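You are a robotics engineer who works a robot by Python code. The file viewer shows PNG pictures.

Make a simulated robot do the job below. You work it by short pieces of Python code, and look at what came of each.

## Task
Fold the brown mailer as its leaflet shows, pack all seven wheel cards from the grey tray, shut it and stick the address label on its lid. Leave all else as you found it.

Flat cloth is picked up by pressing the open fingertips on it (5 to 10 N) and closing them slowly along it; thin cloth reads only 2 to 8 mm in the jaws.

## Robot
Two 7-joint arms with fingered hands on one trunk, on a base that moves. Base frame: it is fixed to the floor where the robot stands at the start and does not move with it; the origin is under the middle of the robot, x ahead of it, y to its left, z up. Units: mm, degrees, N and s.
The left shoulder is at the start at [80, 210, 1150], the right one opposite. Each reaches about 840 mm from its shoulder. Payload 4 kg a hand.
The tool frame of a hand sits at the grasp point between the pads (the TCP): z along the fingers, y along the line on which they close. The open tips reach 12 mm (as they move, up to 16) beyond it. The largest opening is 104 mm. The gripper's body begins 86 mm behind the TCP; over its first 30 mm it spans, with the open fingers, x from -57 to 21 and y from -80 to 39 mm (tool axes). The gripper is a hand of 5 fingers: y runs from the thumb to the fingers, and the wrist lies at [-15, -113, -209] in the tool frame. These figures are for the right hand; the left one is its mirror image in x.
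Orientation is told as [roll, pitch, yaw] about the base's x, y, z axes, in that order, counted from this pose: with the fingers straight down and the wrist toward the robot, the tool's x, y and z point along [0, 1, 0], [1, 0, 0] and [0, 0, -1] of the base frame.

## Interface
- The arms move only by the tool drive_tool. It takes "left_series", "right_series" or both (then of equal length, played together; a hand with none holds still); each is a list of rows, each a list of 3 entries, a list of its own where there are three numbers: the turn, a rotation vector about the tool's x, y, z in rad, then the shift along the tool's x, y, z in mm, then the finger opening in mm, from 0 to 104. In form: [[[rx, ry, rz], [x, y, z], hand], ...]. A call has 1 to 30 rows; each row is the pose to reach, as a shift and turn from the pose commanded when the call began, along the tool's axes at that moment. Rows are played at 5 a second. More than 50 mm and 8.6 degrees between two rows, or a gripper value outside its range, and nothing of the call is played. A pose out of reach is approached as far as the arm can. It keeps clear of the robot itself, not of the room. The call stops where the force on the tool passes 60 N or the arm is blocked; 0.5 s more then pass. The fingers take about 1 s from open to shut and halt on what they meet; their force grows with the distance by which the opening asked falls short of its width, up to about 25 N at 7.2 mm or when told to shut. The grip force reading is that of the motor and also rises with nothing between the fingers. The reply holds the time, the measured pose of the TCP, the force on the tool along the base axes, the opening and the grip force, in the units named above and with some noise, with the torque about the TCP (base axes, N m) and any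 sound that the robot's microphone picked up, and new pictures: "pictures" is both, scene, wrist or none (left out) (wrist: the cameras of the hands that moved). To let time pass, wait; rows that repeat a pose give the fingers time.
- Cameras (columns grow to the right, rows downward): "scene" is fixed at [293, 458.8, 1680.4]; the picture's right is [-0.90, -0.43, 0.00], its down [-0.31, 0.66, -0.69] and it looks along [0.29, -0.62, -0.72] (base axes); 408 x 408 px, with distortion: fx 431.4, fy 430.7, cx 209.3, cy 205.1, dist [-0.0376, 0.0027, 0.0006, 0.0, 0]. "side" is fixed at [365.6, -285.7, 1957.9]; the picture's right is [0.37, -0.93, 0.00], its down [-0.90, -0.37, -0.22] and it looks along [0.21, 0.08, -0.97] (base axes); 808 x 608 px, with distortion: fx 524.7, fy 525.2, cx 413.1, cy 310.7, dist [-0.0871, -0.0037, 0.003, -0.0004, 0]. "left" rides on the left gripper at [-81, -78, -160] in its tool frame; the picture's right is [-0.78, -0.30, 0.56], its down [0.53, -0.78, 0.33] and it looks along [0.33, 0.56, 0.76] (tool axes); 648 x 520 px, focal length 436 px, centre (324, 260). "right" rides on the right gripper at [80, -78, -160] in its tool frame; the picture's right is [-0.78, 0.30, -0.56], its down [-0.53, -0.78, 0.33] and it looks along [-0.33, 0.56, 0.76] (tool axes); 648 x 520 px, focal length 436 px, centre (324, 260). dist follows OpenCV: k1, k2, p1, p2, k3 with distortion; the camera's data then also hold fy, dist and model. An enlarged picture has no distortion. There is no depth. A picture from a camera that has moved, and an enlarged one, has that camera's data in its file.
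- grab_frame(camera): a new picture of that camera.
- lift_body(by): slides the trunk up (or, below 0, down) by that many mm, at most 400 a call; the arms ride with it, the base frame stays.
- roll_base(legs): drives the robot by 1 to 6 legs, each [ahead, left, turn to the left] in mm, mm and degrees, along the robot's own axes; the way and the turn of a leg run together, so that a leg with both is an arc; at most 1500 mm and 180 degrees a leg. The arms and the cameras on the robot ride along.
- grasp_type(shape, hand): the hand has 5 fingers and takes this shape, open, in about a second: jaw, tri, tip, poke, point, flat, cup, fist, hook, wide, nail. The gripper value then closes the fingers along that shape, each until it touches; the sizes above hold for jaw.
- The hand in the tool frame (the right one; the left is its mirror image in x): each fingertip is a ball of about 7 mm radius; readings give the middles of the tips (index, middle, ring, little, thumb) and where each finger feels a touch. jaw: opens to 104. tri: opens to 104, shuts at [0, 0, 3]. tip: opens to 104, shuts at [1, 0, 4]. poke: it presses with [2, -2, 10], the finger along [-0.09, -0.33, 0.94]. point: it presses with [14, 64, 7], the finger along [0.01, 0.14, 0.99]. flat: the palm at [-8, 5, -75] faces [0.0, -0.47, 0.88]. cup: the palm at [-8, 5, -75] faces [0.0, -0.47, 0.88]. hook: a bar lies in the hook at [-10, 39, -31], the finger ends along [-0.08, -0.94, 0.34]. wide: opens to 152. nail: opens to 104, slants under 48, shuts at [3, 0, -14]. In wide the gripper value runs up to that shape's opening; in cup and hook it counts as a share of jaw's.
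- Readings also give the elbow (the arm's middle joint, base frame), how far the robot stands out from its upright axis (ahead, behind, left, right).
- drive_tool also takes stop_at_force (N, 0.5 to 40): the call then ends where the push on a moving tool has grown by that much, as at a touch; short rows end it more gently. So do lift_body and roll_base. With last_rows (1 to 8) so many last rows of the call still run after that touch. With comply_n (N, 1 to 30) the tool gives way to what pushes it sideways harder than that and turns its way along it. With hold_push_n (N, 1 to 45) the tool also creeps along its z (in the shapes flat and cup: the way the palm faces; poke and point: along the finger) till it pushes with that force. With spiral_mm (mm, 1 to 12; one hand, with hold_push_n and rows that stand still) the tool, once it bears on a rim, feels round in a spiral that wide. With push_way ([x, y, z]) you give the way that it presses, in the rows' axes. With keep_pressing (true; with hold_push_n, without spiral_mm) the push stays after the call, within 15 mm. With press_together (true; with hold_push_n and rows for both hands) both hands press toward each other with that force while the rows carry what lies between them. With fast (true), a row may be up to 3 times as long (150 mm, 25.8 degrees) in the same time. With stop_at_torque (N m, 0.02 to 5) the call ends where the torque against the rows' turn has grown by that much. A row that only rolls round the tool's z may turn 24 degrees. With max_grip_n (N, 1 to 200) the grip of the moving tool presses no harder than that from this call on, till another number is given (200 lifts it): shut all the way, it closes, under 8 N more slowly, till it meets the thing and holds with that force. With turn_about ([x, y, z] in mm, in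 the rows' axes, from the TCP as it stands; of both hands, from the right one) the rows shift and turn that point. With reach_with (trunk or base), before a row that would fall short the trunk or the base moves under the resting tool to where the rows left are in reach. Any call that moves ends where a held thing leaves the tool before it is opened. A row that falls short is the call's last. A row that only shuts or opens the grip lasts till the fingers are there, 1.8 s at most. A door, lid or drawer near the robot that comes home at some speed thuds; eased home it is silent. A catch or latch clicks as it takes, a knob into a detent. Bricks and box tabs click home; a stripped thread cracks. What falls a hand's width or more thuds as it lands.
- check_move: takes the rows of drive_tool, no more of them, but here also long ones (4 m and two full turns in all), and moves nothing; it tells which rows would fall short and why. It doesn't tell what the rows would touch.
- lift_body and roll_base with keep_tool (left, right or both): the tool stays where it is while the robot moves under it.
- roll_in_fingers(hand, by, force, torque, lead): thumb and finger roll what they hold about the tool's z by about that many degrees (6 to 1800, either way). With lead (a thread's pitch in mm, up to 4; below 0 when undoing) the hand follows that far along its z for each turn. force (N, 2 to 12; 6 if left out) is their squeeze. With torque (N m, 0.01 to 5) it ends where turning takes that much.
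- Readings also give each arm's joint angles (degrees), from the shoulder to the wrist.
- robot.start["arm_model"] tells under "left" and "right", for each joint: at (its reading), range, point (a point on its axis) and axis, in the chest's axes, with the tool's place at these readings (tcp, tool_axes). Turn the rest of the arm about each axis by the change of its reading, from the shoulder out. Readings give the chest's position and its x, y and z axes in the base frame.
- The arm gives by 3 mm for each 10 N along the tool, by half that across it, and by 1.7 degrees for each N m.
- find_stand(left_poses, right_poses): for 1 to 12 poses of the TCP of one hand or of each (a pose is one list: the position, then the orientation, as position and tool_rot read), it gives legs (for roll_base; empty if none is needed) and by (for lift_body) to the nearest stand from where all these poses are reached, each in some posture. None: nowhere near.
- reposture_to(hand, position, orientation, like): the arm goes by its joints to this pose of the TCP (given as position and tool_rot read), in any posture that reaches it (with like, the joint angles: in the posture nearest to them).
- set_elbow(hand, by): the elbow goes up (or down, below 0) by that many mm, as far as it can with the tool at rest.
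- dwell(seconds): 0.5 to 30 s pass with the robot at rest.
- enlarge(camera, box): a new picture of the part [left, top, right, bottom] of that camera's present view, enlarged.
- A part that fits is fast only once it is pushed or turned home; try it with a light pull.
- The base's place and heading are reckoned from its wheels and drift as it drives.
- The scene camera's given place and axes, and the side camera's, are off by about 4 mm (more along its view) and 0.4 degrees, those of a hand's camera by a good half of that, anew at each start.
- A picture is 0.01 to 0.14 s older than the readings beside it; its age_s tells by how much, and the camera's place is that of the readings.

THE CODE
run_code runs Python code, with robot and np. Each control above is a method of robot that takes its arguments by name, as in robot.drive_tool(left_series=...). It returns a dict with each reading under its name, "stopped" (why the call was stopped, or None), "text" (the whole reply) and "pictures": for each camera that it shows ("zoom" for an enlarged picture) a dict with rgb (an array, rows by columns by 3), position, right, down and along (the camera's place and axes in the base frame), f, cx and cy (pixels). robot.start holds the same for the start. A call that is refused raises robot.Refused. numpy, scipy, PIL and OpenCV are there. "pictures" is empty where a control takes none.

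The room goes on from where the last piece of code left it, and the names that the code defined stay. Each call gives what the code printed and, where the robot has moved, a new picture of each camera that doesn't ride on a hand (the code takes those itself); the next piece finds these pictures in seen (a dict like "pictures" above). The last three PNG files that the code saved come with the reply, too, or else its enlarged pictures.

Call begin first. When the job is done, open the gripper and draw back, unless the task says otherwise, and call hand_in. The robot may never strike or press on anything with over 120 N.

Request:
begin()

```text
The code runs in /workdir/runs/start0.
time: 0.0
left_position: [429.4, 333.8, 1051.3]
left_tool_rot: [0.1, 0.2, 0.1]
left_contact_force: [0.1, 0.2, 0.0]
left_wrist_torque: [-0.01, 0.0, 0.01]
left_gripper_width: 103.7
left_finger_force: 0.1
left_shape: jaw
left_fingertips: [[-5.5, 57.9, 3.2], [10.6, 58.4, 4.3], [27.8, 59.6, 0.0], [43.2, 56.9, -18.3], [-0.4, -60.0, 1.9]]
left_joint angles: [70.5, 70.3, -44.9, 113.9, 66.5, -105.2, 22.5]
left_elbow: [159.6, 474.9, 1035.4]
right_position: [369.6, -464.5, 1021.8]
right_tool_rot: [0.0, 0.1, -0.1]
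right_contact_force: [-0.4, -0.9, 0.1]
right_wrist_torque: [-0.01, 0.0, -0.02]
right_gripper_width: 103.8
right_finger_force: 0.1
right_shape: jaw
right_fingertips: [[6.4, 57.6, 3.1], [-10.4, 59.2, 4.4], [-28.2, 58.9, -0.4], [-43.0, 57.5, -19.0], [-0.2, -59.2, 1.5]]
right_joint angles: [77.2, 55.0, -24.4, 105.8, 58.7, -115.2, -11.9]
right_elbow: [124.1, -441.7, 961.7]
trunk travel left (down, up): [-525.0, 315.0]
robot x, y, heading: [-0.4, -0.5, -0.1]
stands out: [505.0, 270.0, 550.0, 527.0]
chest position: [1.5, 0.3, 1149.8]
chest axes: [[1.0, 0.0, -0.0018], [0.0, 1.0, 0.0002], [0.0018, -0.0002, 1.0]]
at 0 s; pictures: scene, side
```

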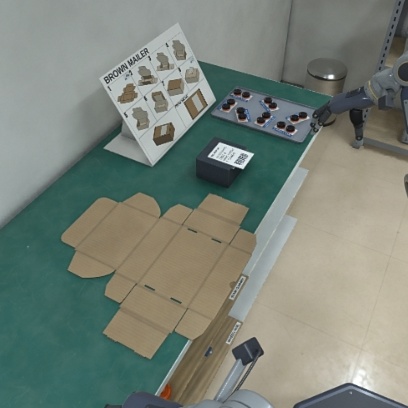

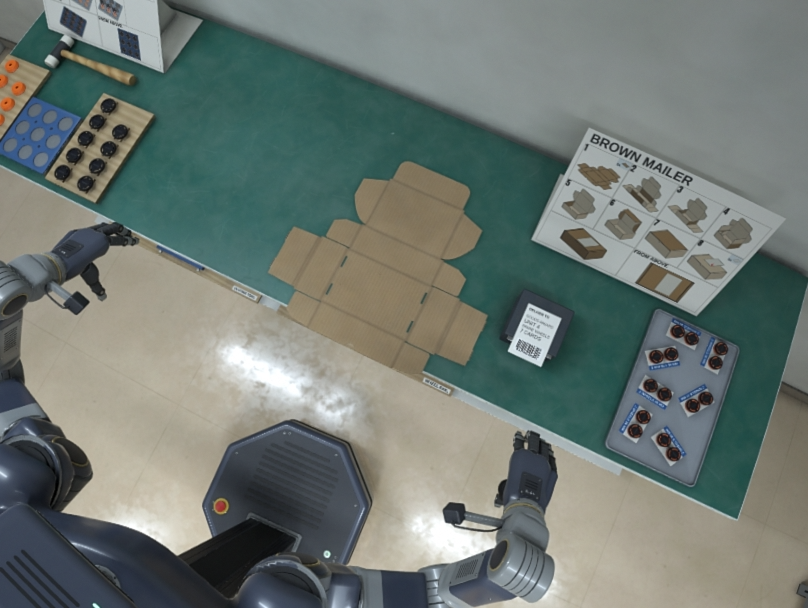

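```python
from PIL import Image
import cv2, json
def save(p, name):
    Image.fromarray(np.asarray(p['rgb'] if isinstance(p,dict) else p).astype(np.uint8)).save(name)
print(robot.start.keys())
r=robot.enlarge(camera='side', box=[530,115,790,325]); save(r['pictures']['zoom'],'a.png'); print({k:v for k,v in r['pictures']['zoom'].items() if k!='rgb'}, r['pictures']['zoom']['rgb'].shape)
r=robot.enlarge(camera='scene', box=[90,15,225,175]); save(r['pictures']['zoom'],'b.png')
r=robot.enlarge(camera='side', box=[255,150,505,390]); save(r['pictures']['zoom'],'c.png')
print(r['text'])
print(json.dumps(robot.start['arm_model'],default=lambda o:o.tolist()))
```

```text
dict_keys(['stopped', 'text', 'time', 'left_position', 'left_tool_rot', 'left_contact_force', 'left_wrist_torque', 'left_gripper_width', 'left_finger_force', 'left_shape', 'left_fingertips', 'left_joint angles', 'left_elbow', 'right_position', 'right_tool_rot', 'right_contact_force', 'right_wrist_torque', 'right_gripper_width', 'right_finger_force', 'right_shape', 'right_fingertips', 'right_joint angles', 'right_elbow', 'trunk travel left (down, up)', 'robot x, y, heading', 'stands out', 'chest position', 'chest axes', 'pictures', 'arm_model'])
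{'position': array([ 365.6, -285.7, 1957.9]), 'right': array([ 0.3748, -0.9271,  0.    ]), 'down': array([-0.9037, -0.3653, -0.2234]), 'along': array([ 0.2071,  0.0837, -0.9747]), 'f': 1413.2, 'cx': -301.2, 'cy': 570.6, 'age_s': 0.028} (609, 808, 3)
2.50 times; it has an f, cx and cy of its own
{"left": {"at": [70.55, 70.29, -44.87, 113.94, 66.52, -105.23, 22.51], "range": [[-107.0, 107.0], [-66.0, 124.0], [-147.0, 147.0], [2.0, 147.0], [-164.0, 164.0], [-115.0, 115.0], [-172.0, 172.0]], "point": [[77.8, 210.2, 70.2], [77.9, 210.2, 0.2], [106.2, 290.1, -30.1], [157.3, 476.7, -114.2], [198.5, 425.1, -41.7], [311.2, 349.9, 110.8], [353.4, 349.8, 55.0]], "axis": [[-0.0018, 0.0002, 1.0], [0.9429, -0.333, 0.0017], [-0.3141, -0.8876, 0.3368], [0.5902, -0.4604, -0.663], [-0.5521, 0.3689, -0.7477], [-0.3049, -0.924, -0.2307], [-0.6037, 0.0002, 0.7972]], "slides": [false, false, false, false, false, false, false], "tcp": [425.1, 334.8, -98.1], "tool_axes": [[-0.0002, 1.0, -0.0004], [1.0, 0.0002, 0.0023], [0.0023, -0.0004, -1.0]]}, "right": {"at": [77.19, 54.96, -24.37, 105.76, 58.73, -115.25, -11.87], "range": [[-107.0, 107.0], [-66.0, 124.0], [-147.0, 147.0], [2.0, 147.0], [-164.0, 164.0], [-115.0, 115.0], [-172.0, 172.0]], "point": [[77.8, -209.8, 70.3], [77.9, -209.8, 0.3], [94.4, -281.7, -51.4], [122.4, -441.0, -186.8], [159.1, -441.2, -95.9], [250.4, -479.1, 82.5], [292.7, -479.1, 26.7]], "axis": [[0.0018, -0.0002, -1.0], [-0.9751, -0.2217, -0.0017], [0.1825, -0.7984, -0.5738], [-0.8363, -0.4329, 0.3364], [0.448, -0.1859, 0.8745], [-0.164, -0.9786, -0.1241], [0.6038, -0.0001, -0.7971]], "slides": [false, false, false, false, false, false, false], "tcp": [364.4, -464.1, -126.4], "tool_axes": [[0.0, 1.0, -0.0001], [1.0, 0.0, 0.0025], [0.0025, -0.0001, -1.0]]}}
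at 0 s; pictures: a.png, b.png, c.png
```

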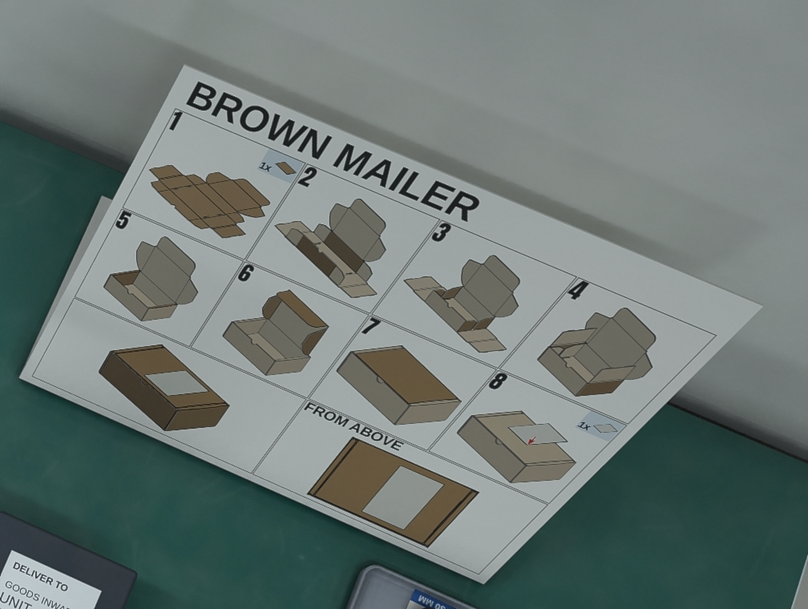

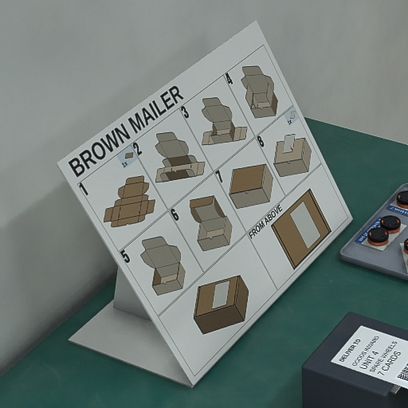

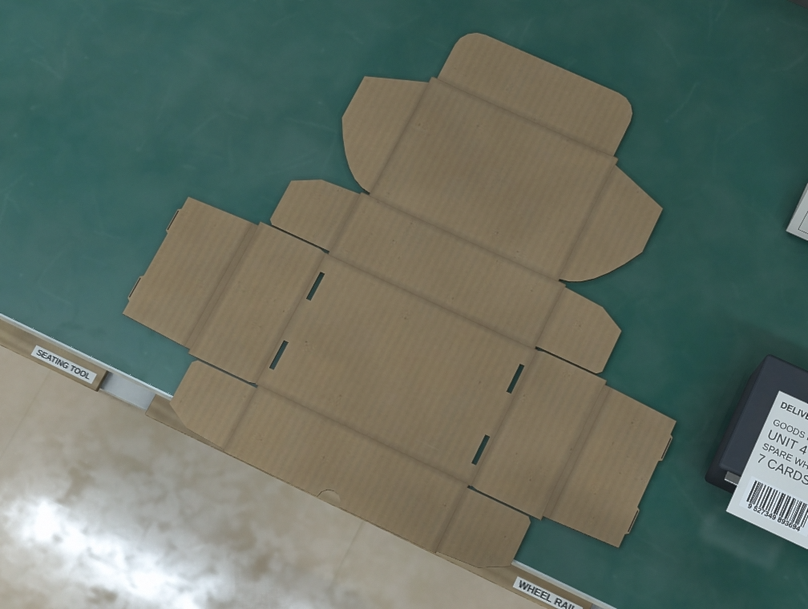

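```python
r=robot.enlarge(camera='side', box=[565,145,695,245]); save(r['pictures']['zoom'],'a.png')
r=robot.enlarge(camera='side', box=[645,185,775,285]); save(r['pictures']['zoom'],'b.png')
r=robot.enlarge(camera='side', box=[550,205,715,320]); save(r['pictures']['zoom'],'c.png')
```

```text
at 0 s; pictures: a.png, b.png, c.png
```

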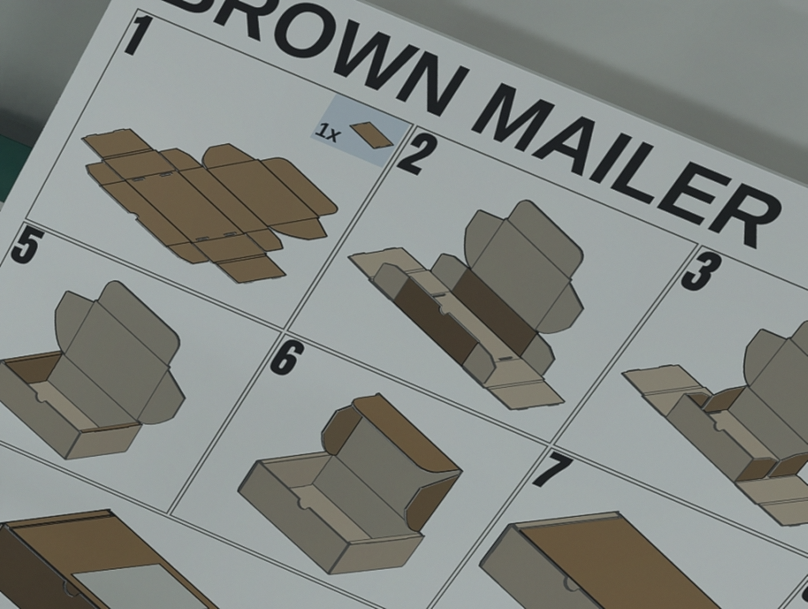

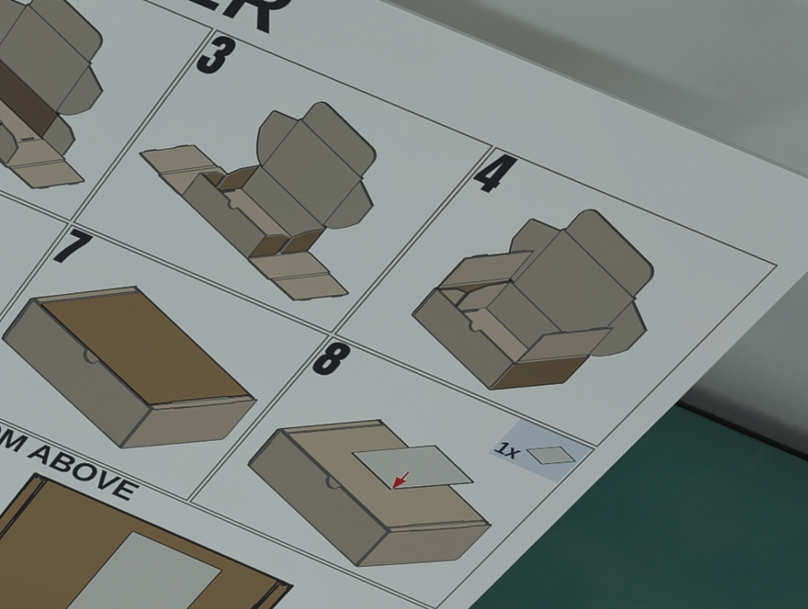

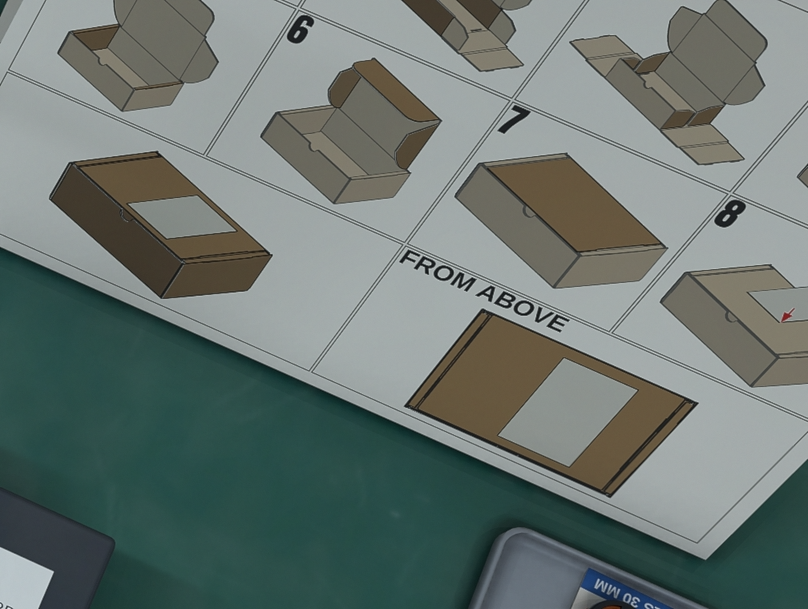

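```python
r=robot.enlarge(camera='side', box=[470,275,605,375]); save(r['pictures']['zoom'],'a.png')
r=robot.enlarge(camera='side', box=[560,300,800,490]); save(r['pictures']['zoom'],'b.png')
r=robot.enlarge(camera='scene', box=[185,75,325,215]); save(r['pictures']['zoom'],'c.png')
```

```text
at 0 s; pictures: a.png, b.png, c.png
```

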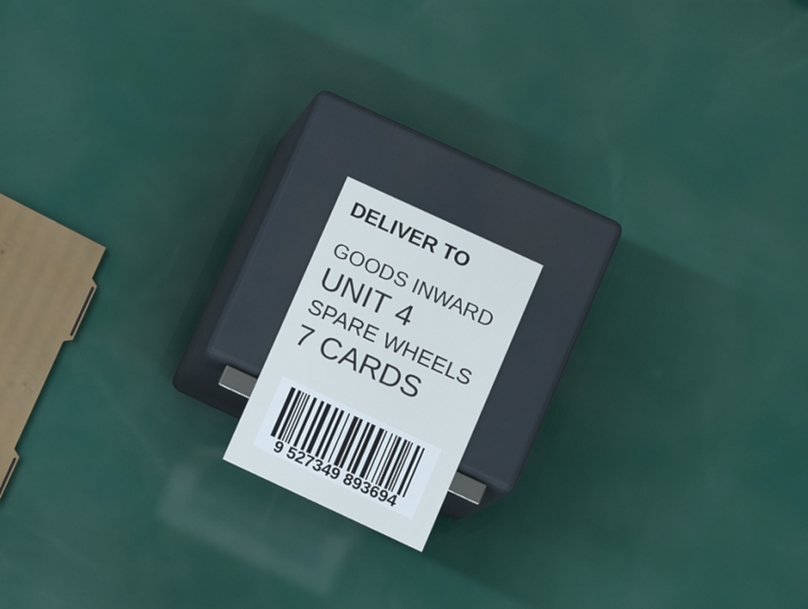

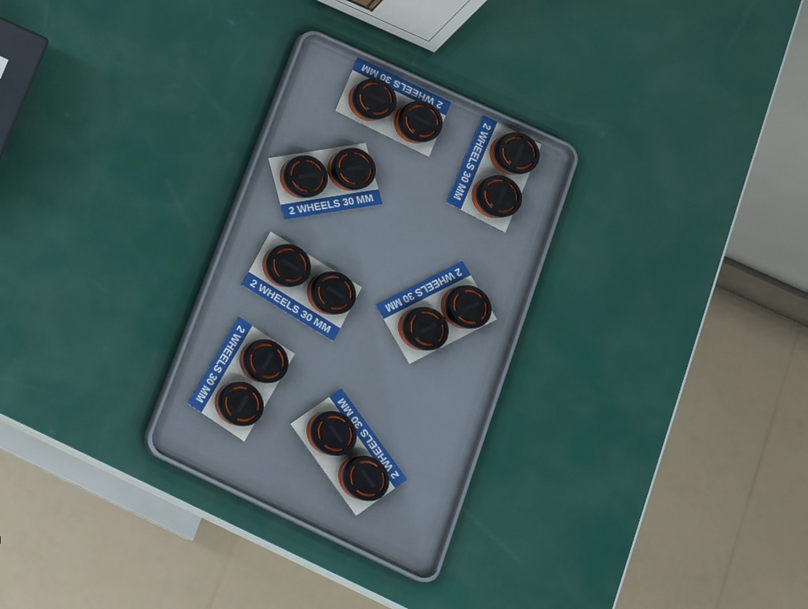

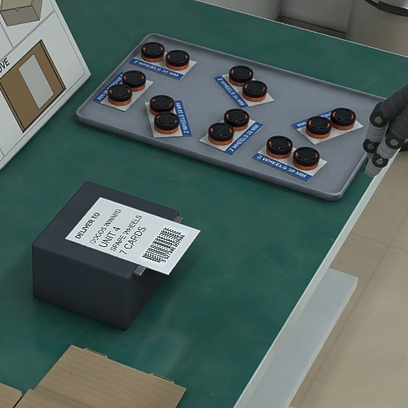

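```python
def ray(p,u,v):
    if 'dist' in p and p.get('dist') is not None:
        K=np.array([[p['f'],0,p['cx']],[0,p.get('fy',p['f']),p['cy']],[0,0,1.]])
        xy=cv2.undistortPoints(np.array([[[u,v]]],float),K,np.array(p['dist'],float))[0,0]
    else:
        xy=[(u-p['cx'])/p['f'],(v-p['cy'])/p['f']]
    d=np.array(p['right'])*xy[0]+np.array(p['down'])*xy[1]+np.array(p['along'])
    return np.array(p['position'],float), d/np.linalg.norm(d)
def onz(p,u,v,z):
    o,d=ray(p,u,v); return o+d*(z-o[2])/d[2]
def onplane(p,u,v,pt,n):
    o,d=ray(p,u,v); n=np.array(n,float); return o+d*((np.array(pt)-o)@n)/(d@n)
def tri(*obs):
    A=np.zeros((3,3));b=np.zeros(3);rs=[]
    for p,u,v in obs:
        o,d=ray(p,u,v);M=np.eye(3)-np.outer(d,d);A+=M;b+=M@o;rs.append((o,M))
    x=np.linalg.solve(A,b)
    return x,[round(float(np.linalg.norm(M@(x-o))),1) for o,M in rs]
def proj(p,X):
    X=np.atleast_2d(np.array(X,float))-np.array(p['position'])
    x=X@np.array(p['right']);y=X@np.array(p['down']);z=X@np.array(p['along'])
    x=x/z;y=y/z
    if p.get('dist') is not None:
        k1,k2,p1,p2,k3=p['dist'];r2=x*x+y*y;k=1+k1*r2+k2*r2*r2+k3*r2**3
        x,y=x*k+2*p1*x*y+p2*(r2+2*x*x),y*k+p1*(r2+2*y*y)+2*p2*x*y
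    return np.c_[p['f']*x+p['cx'],p.get('fy',p['f'])*y+p['cy']]
np.set_printoptions(precision=1,suppress=True,linewidth=150)
Zs=robot.enlarge(camera='side', box=[255,150,505,390])['pictures']['zoom']
Zc=robot.enlarge(camera='scene', box=[55,165,265,375])['pictures']['zoom']
save(cv2.resize(Zc['rgb'],None,fx=2.5,fy=2.5,interpolation=cv2.INTER_CUBIC),'a.png')
save(cv2.resize(Zs['rgb'],None,fx=1.6,fy=1.6,interpolation=cv2.INTER_CUBIC),'b.png')
print({k:v for k,v in robot.start['pictures']['side'].items() if k!='rgb'})
```

```text
{'position': array([ 365.6, -285.7, 1957.9]), 'right': array([ 0.4, -0.9,  0. ]), 'down': array([-0.9, -0.4, -0.2]), 'along': array([ 0.2,  0.1, -1. ]), 'f': 524.7, 'cx': 413.1, 'cy': 310.7, 'fy': 525.2, 'dist': array([-0.1, -0. ,  0. , -0. ,  0. ]), 'model': 'radial', 'age_s': 0.028}
at 0 s; pictures: a.png, b.png
```

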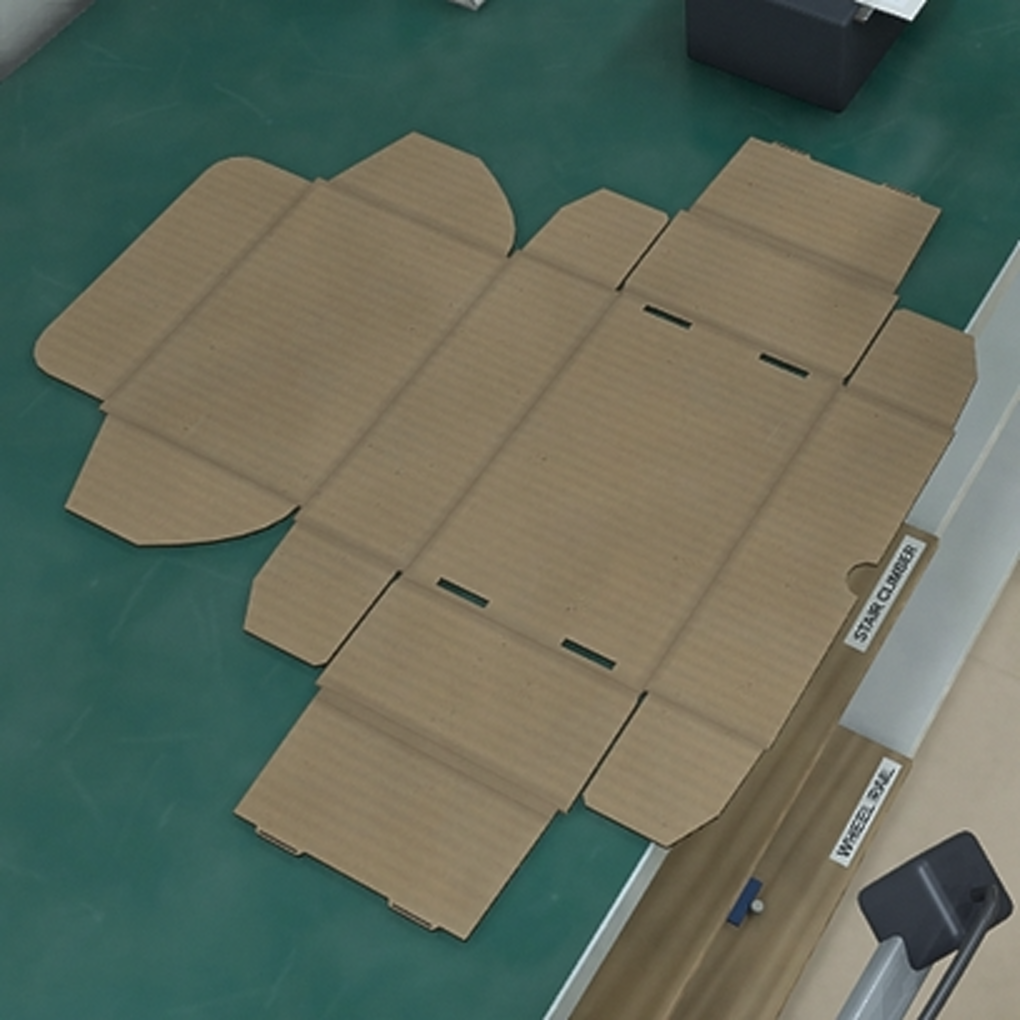

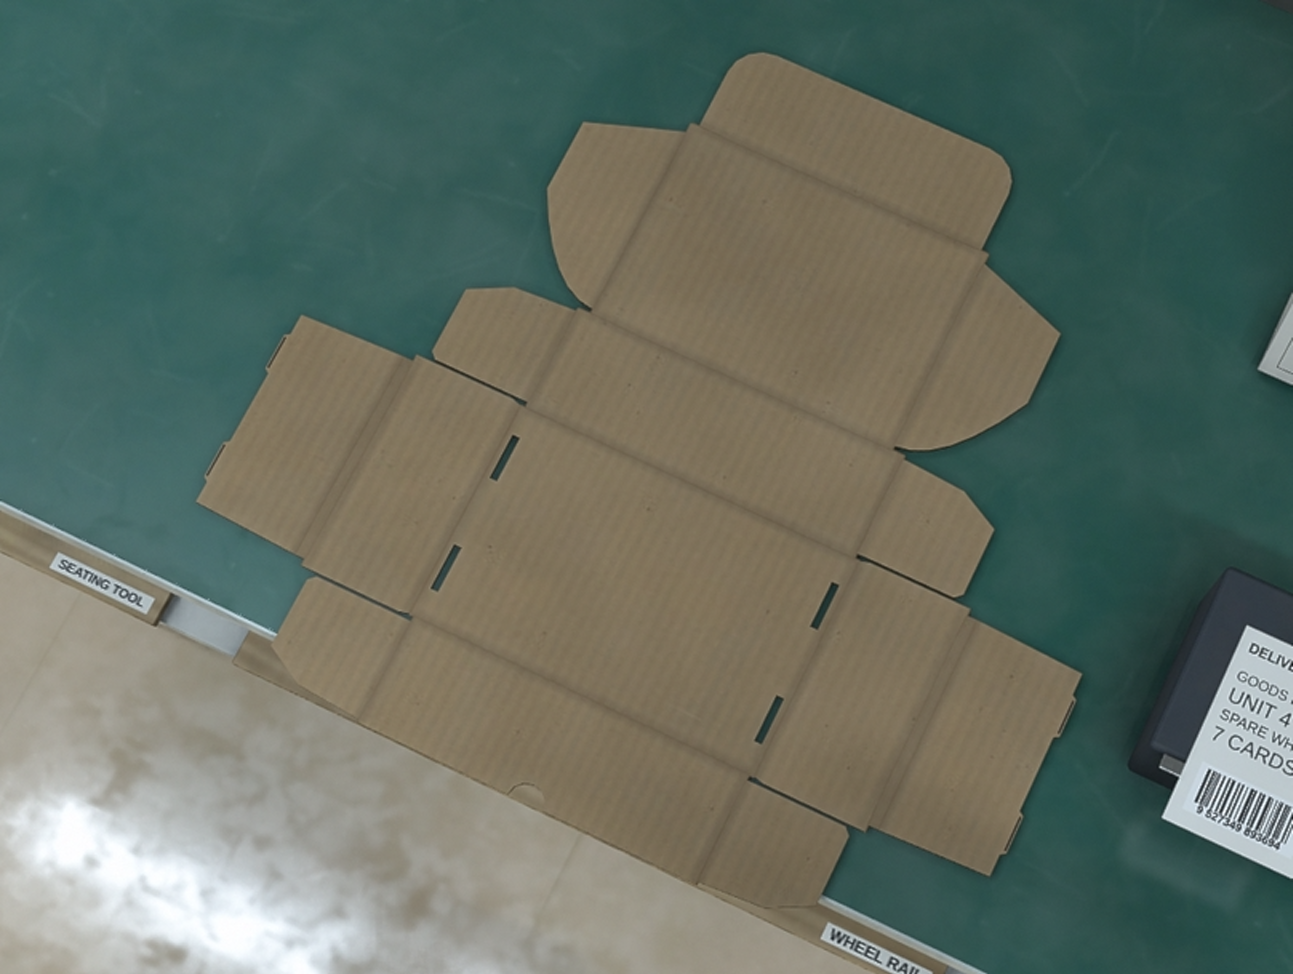

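```python
def S(u,v): return (Zs,(u+.5)/1.6-.5,(v+.5)/1.6-.5)
def C(u,v): return (Zc,(u+.5)/2.5-.5,(v+.5)/2.5-.5)
pts={'Lflap_far':((302,316),(235,811)),'Lflap_near':((197,500),(466,938)),'Rflap_far':((1081,675),(752,138)),'Rflap_near':((990,875),(941,209)),
'slotLf':((505,458),(463,592)),'slotLn':((446,568),(588,654)),'slotRf':((824,606),(667,317)),'slotRn':((769,720),(784,365)),
'wingL':((584,122),(66,507)),'wingR':((1060,334),(414,132))}
for k,(a,b) in pts.items(): print(k,*tri(S(*a),C(*b)))
def topview(p,z,x0,x1,y0,y1,s=2.0,grid=50):
    # image: up=+x, right=-y
    H=int((x1-x0)*s);W=int((y1-y0)*s)
    xs=x1-(np.arange(H)+.5)/s; ys=y1-(np.arange(W)+.5)/s
    X,Y=np.meshgrid(xs,ys,indexing='ij')
    uv=proj(p,np.c_[X.ravel(),Y.ravel(),np.full(X.size,z)]).astype(np.float32)
    im=cv2.remap(np.ascontiguousarray(p['rgb']),uv[:,0].reshape(H,W),uv[:,1].reshape(H,W),cv2.INTER_CUBIC)
    if grid:
        ov=im.copy()
        for x in np.arange(np.ceil(x0/grid)*grid,x1,grid):
            r=int((x1-x)*s);cv2.line(ov,(0,r),(W,r),(255,255,0),1);cv2.putText(im,str(int(x)),(2,r-2),0,.45,(255,255,255),1);cv2.putText(ov,str(int(x)),(2,r-2),0,.45,(255,255,255),1)
        for y in np.arange(np.ceil(y0/grid)*grid,y1,grid):
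            c=int((y1-y)*s);cv2.line(ov,(c,0),(c,H),(255,255,0),1);cv2.putText(im,str(int(y)),(c+2,12),0,.45,(255,255,255),1);cv2.putText(ov,str(int(y)),(c+2,12),0,.45,(255,255,255),1)
        im=cv2.addWeighted(im,.7,ov,.3,0)
    return im
```

```text
Lflap_far [696.6 152.5 800.3] [0.9, 0.9]
Lflap_near [570.6 159.8 802.2] [0.3, 0.3]
Rflap_far [ 668.3 -346.4  796.3] [2.7, 2.7]
Rflap_near [ 542.6 -338.8  798. ] [2.8, 2.8]
slotLf [661.9   6.9 799.9] [1.4, 1.4]
slotLn [588.9  11.5 800.3] [1.5, 1.5]
slotRf [ 650.4 -196.7  798.4] [2.4, 2.4]
slotRn [ 577.1 -192.6  799.3] [2.3, 2.3]
wingL [874.2  48.6 797.6] [1.0, 1.0]
wingR [ 856.4 -264.   795.9] [2.3, 2.3]
at 0 s; pictures: none, as the robot has not moved
```

```python
save(topview(Zs,800,460,980,-380,200,s=2.0),'a.png')
P0=robot.start['pictures']['side']
save(topview(P0,798,380,1200,-950,700,s=0.85,grid=100),'b.png')
```

```text
at 0 s; pictures: a.png, b.png
```

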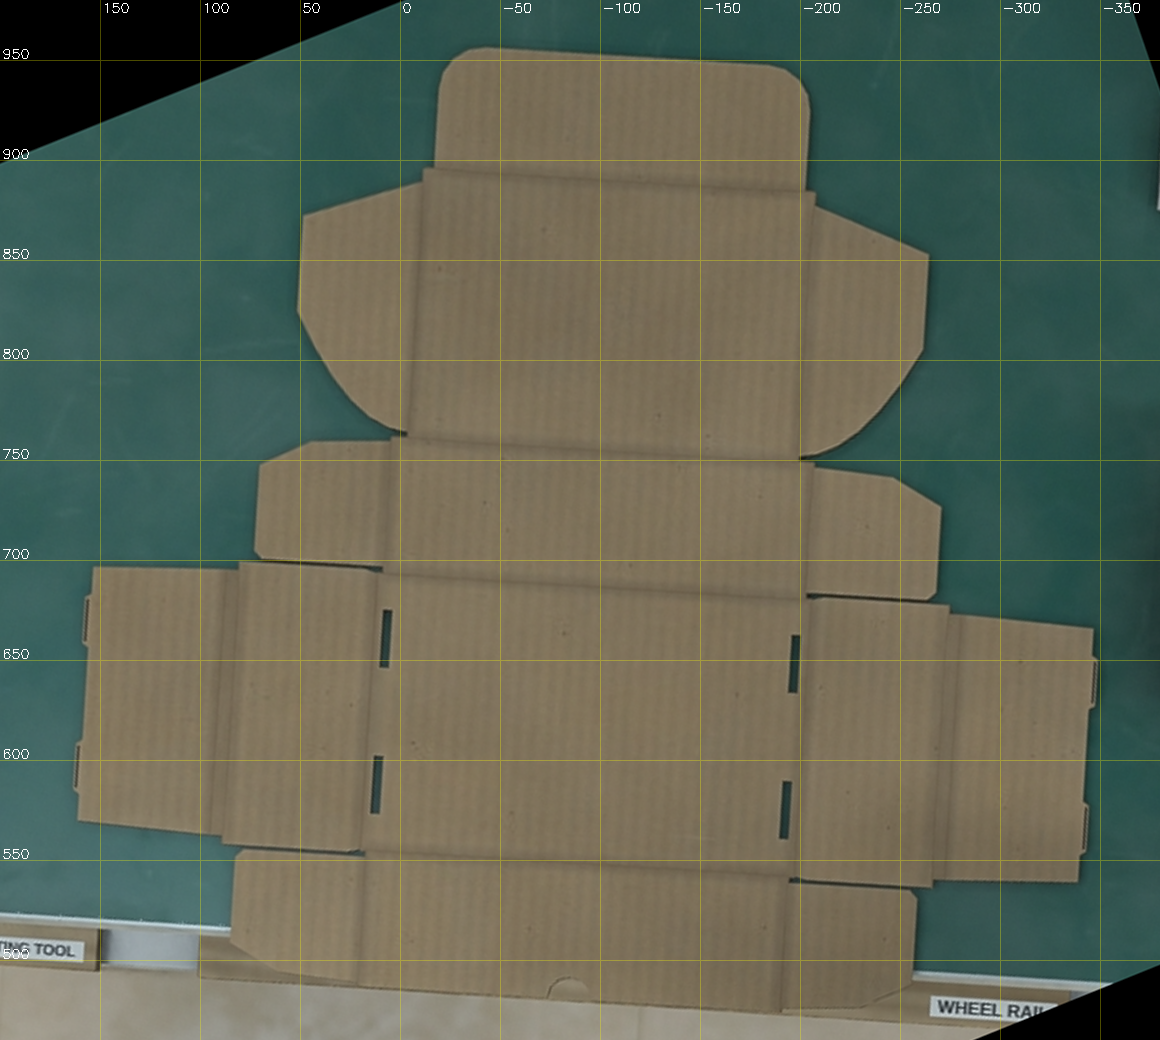

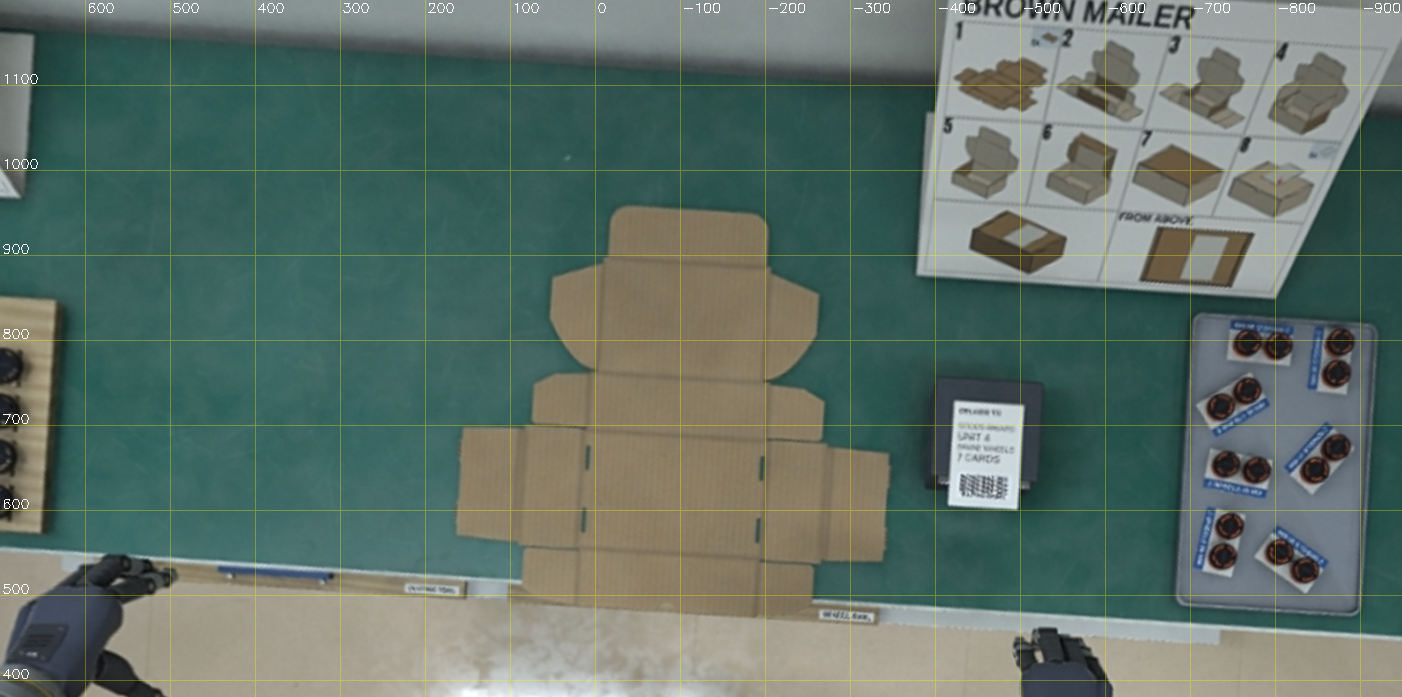

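```python
from scipy.spatial.transform import Rotation as Rot, Slerp
R0=np.array([[0,1,0],[1,0,0],[0,0,-1.]]).T
def RPY(r,p,y): return Rot.from_euler('xyz',[r,p,y],degrees=True).as_matrix()@R0
def toRPY(R): return Rot.from_matrix(R@R0.T).as_euler('xyz',degrees=True)
ST=dict(robot.start)
def upd(r):
    for k,v in r.items():
        if k not in('pictures',): ST[k]=v
    return r
def pose(h): return np.array(ST[h+'_position'],float),RPY(*ST[h+'_tool_rot'])
def tips(h):
    p,R=pose(h); return p+np.array(ST[h+'_fingertips'])@R.T
def zoomat(cam,X,half):
    P=robot.start['pictures'][cam]; u,v=proj(P,X)[0]; H,W=P['rgb'].shape[:2]
    hw=half*W/H
    u=min(max(u,hw),W-hw);v=min(max(v,half),H-half)
    return robot.enlarge(camera=cam,box=[int(u-hw),int(v-half),int(u+hw),int(v+half)])['pictures']['zoom']
ims=[];ims2=[];ims3=[]
for sh in ['poke','point','tip','nail','flat','hook']:
    r=upd(robot.grasp_type(shape=sh,hand='right'))
    print(sh,r['right_fingertips'],r['right_gripper_width'])
    p,R=pose('right')
    ims.append(zoomat('scene',p+[-30,0,70],45)['rgb'])
    ims2.append(cv2.resize(zoomat('side',p+[-30,0,70],80)['rgb'],(404,304)))
    ims3.append(cv2.resize(robot.grab_frame(camera='right')['pictures']['right']['rgb'],(432,346)))
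def grid(ims,n):
    while len(ims)%n: ims=ims+[np.zeros_like(ims[0])]
    return np.vstack([np.hstack(ims[i:i+n]) for i in range(0,len(ims),n)])
save(grid(ims,3),'a.png');save(grid(ims2,3),'b.png');save(grid(ims3,3),'c.png')
print(r['text'])
```

```text
poke [[2.7, 5.3, 5.4], [-9.2, -3.1, -45.1], [-25.5, -6.5, -49.9], [-38.3, -8.9, -55.2], [11.2, 0.6, -37.8]] 0.1
point [[14.4, 65.9, -0.3], [-9.4, -8.2, -51.9], [-24.0, -10.4, -60.5], [-37.9, -12.2, -59.1], [18.9, 33.1, -26.9]] 0.1
tip [[0.9, 58.5, 3.8], [-8.4, -3.6, -48.1], [-25.5, -9.0, -57.3], [-36.0, -8.8, -63.8], [1.8, -54.9, 2.9]] 98.1
nail [[-0.5, 56.8, 3.2], [-9.0, -4.2, -46.9], [-25.7, -7.4, -55.6], [-36.7, -7.3, -62.6], [-0.5, -59.0, 2.1]] 97.2
flat [[10.7, 91.4, -20.5], [-11.0, 103.7, -18.0], [-32.2, 90.3, -15.9], [-54.7, 68.9, -29.5], [48.4, 51.5, -45.5]] 0.1
hook [[7.6, 33.9, -14.3], [-10.4, 39.1, -9.9], [-28.2, 34.7, -14.5], [-48.0, 26.1, -28.3], [48.3, 50.4, -44.3]] 40.1
time: 7.1
left_position: [429.4, 333.6, 1051.5]
left_tool_rot: [0.1, 0.2, 0.1]
left_contact_force: [0.2, -0.3, -1.3]
left_wrist_torque: [0.0, -0.01, 0.02]
left_gripper_width: 103.7
left_finger_force: 0.1
left_shape: jaw
left_fingertips: [[-5.5, 57.9, 3.2], [10.6, 58.4, 4.3], [27.8, 59.6, 0.0], [43.2, 56.9, -18.3], [-0.4, -60.0, 1.9]]
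left_joint angles: [70.5, 70.4, -44.9, 113.9, 66.5, -105.3, 22.6]
left_elbow: [158.5, 475.7, 1036.7]
right_position: [369.3, -464.7, 1021.5]
right_tool_rot: [0.0, 0.1, -0.1]
right_contact_force: [-0.2, 0.0, -0.1]
right_wrist_torque: [-0.02, -0.01, 0.0]
right_gripper_width: 40.1
right_finger_force: 0.0
right_shape: hook
right_fingertips: [[7.6, 33.9, -14.3], [-10.4, 39.1, -9.9], [-28.2, 34.7, -14.5], [-48.0, 26.1, -28.3], [48.3, 50.4, -44.3]]
right_joint angles: [77.2, 54.9, -24.4, 105.7, 58.7, -115.3, -11.9]
right_elbow: [124.1, -441.7, 961.7]
trunk travel left (down, up): [-525.0, 315.0]
robot x, y, heading: [-0.4, -0.5, -0.1]
stands out: [505.0, 270.0, 550.0, 527.0]
chest position: [1.4, 0.3, 1149.8]
chest axes: [[1.0, 0.0, -0.0018], [0.0, 1.0, 0.0002], [0.0018, -0.0002, 1.0]]
at 7 s; pictures: scene, side, a.png, b.png, c.png
```

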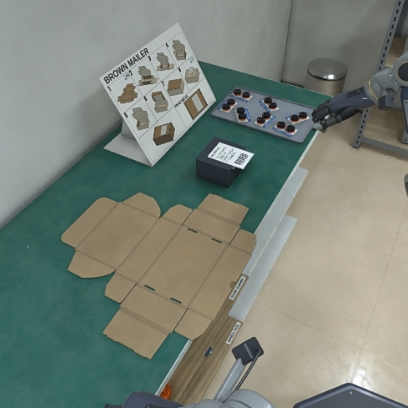

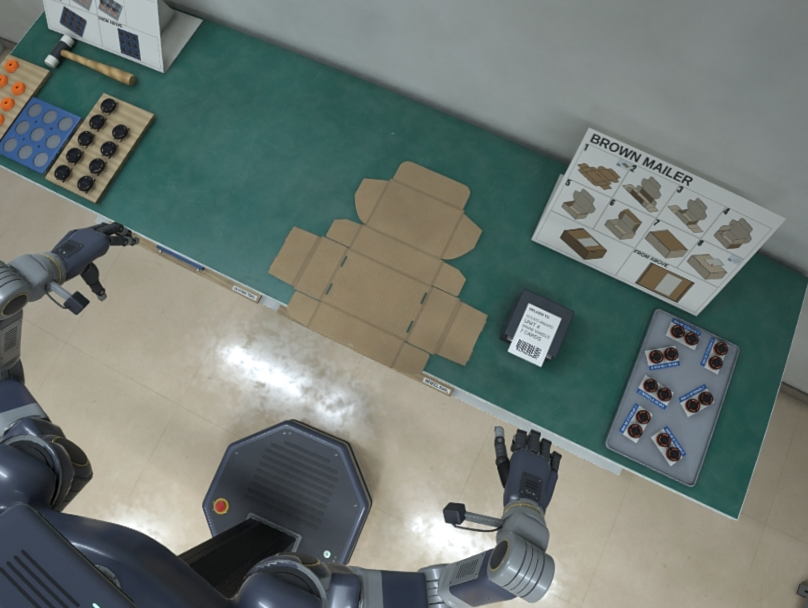

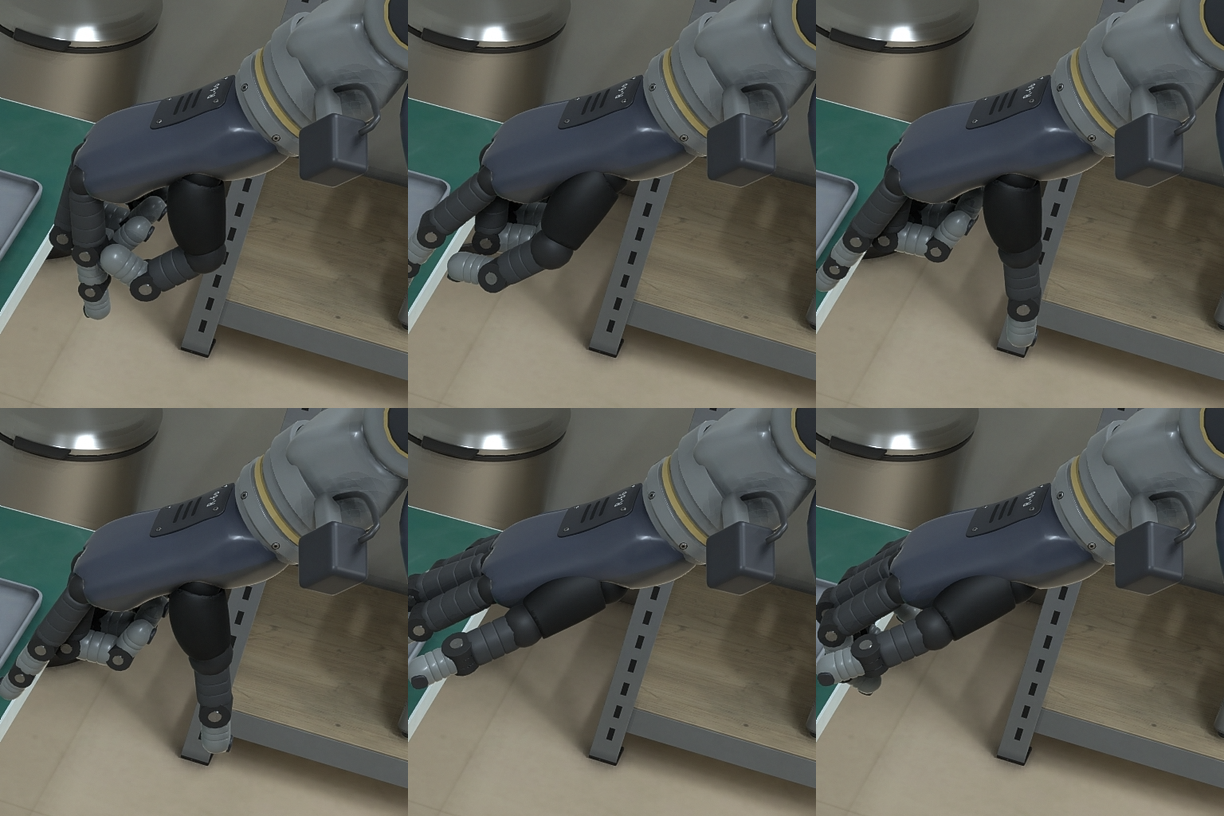

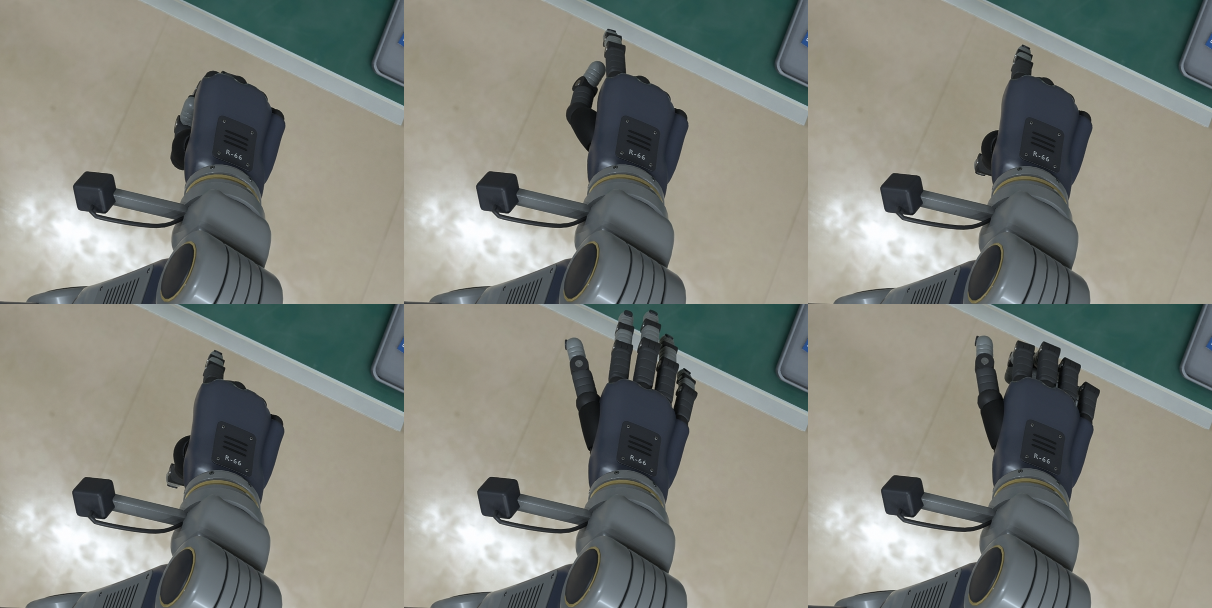

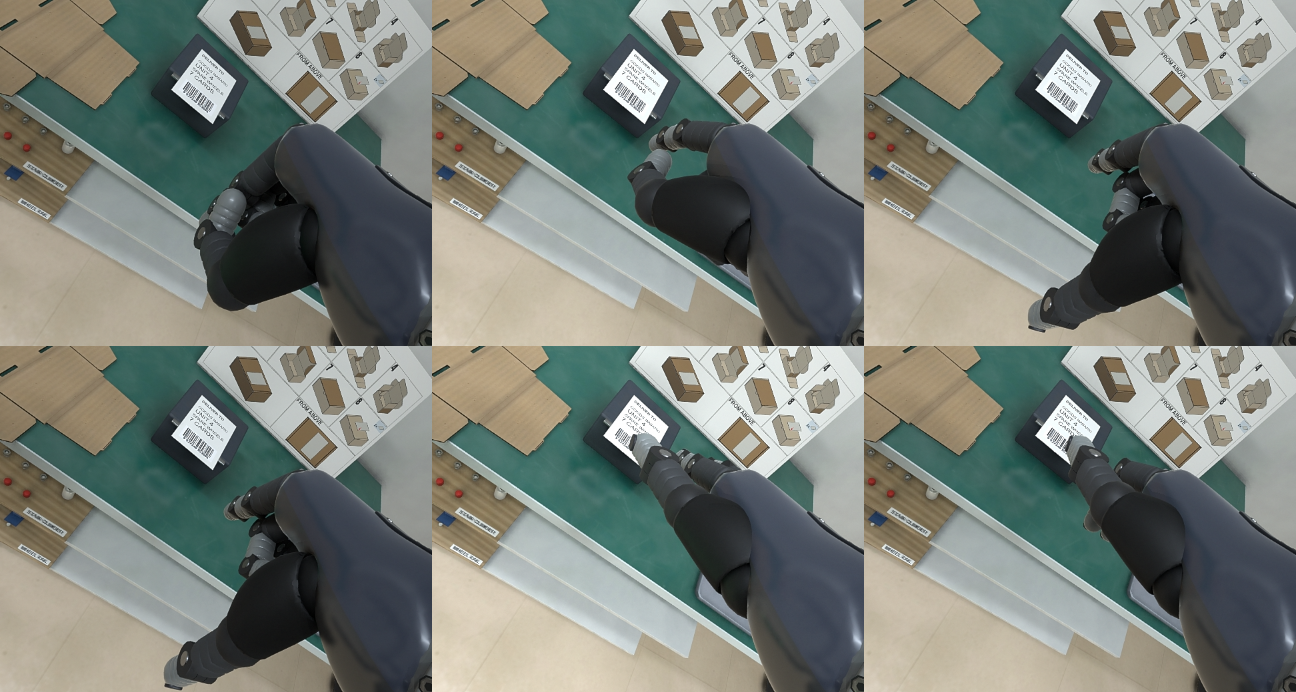

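```python
upd(robot.grasp_type(shape='poke',hand='right'))
PR=robot.grab_frame(camera='right')['pictures']['right']
PL=robot.grab_frame(camera='left')['pictures']['left']
save(cv2.resize(PR['rgb'],None,fx=1.5,fy=1.5),'a.png');save(cv2.resize(PL['rgb'],None,fx=1.5,fy=1.5),'b.png')
Z1=robot.enlarge(camera='scene', box=[150,150,408,408])['pictures']['zoom']
save(cv2.resize(Z1['rgb'],None,fx=2,fy=2),'c.png')
```

```text
at 9 s; pictures: scene, side, a.png, b.png, c.png
```

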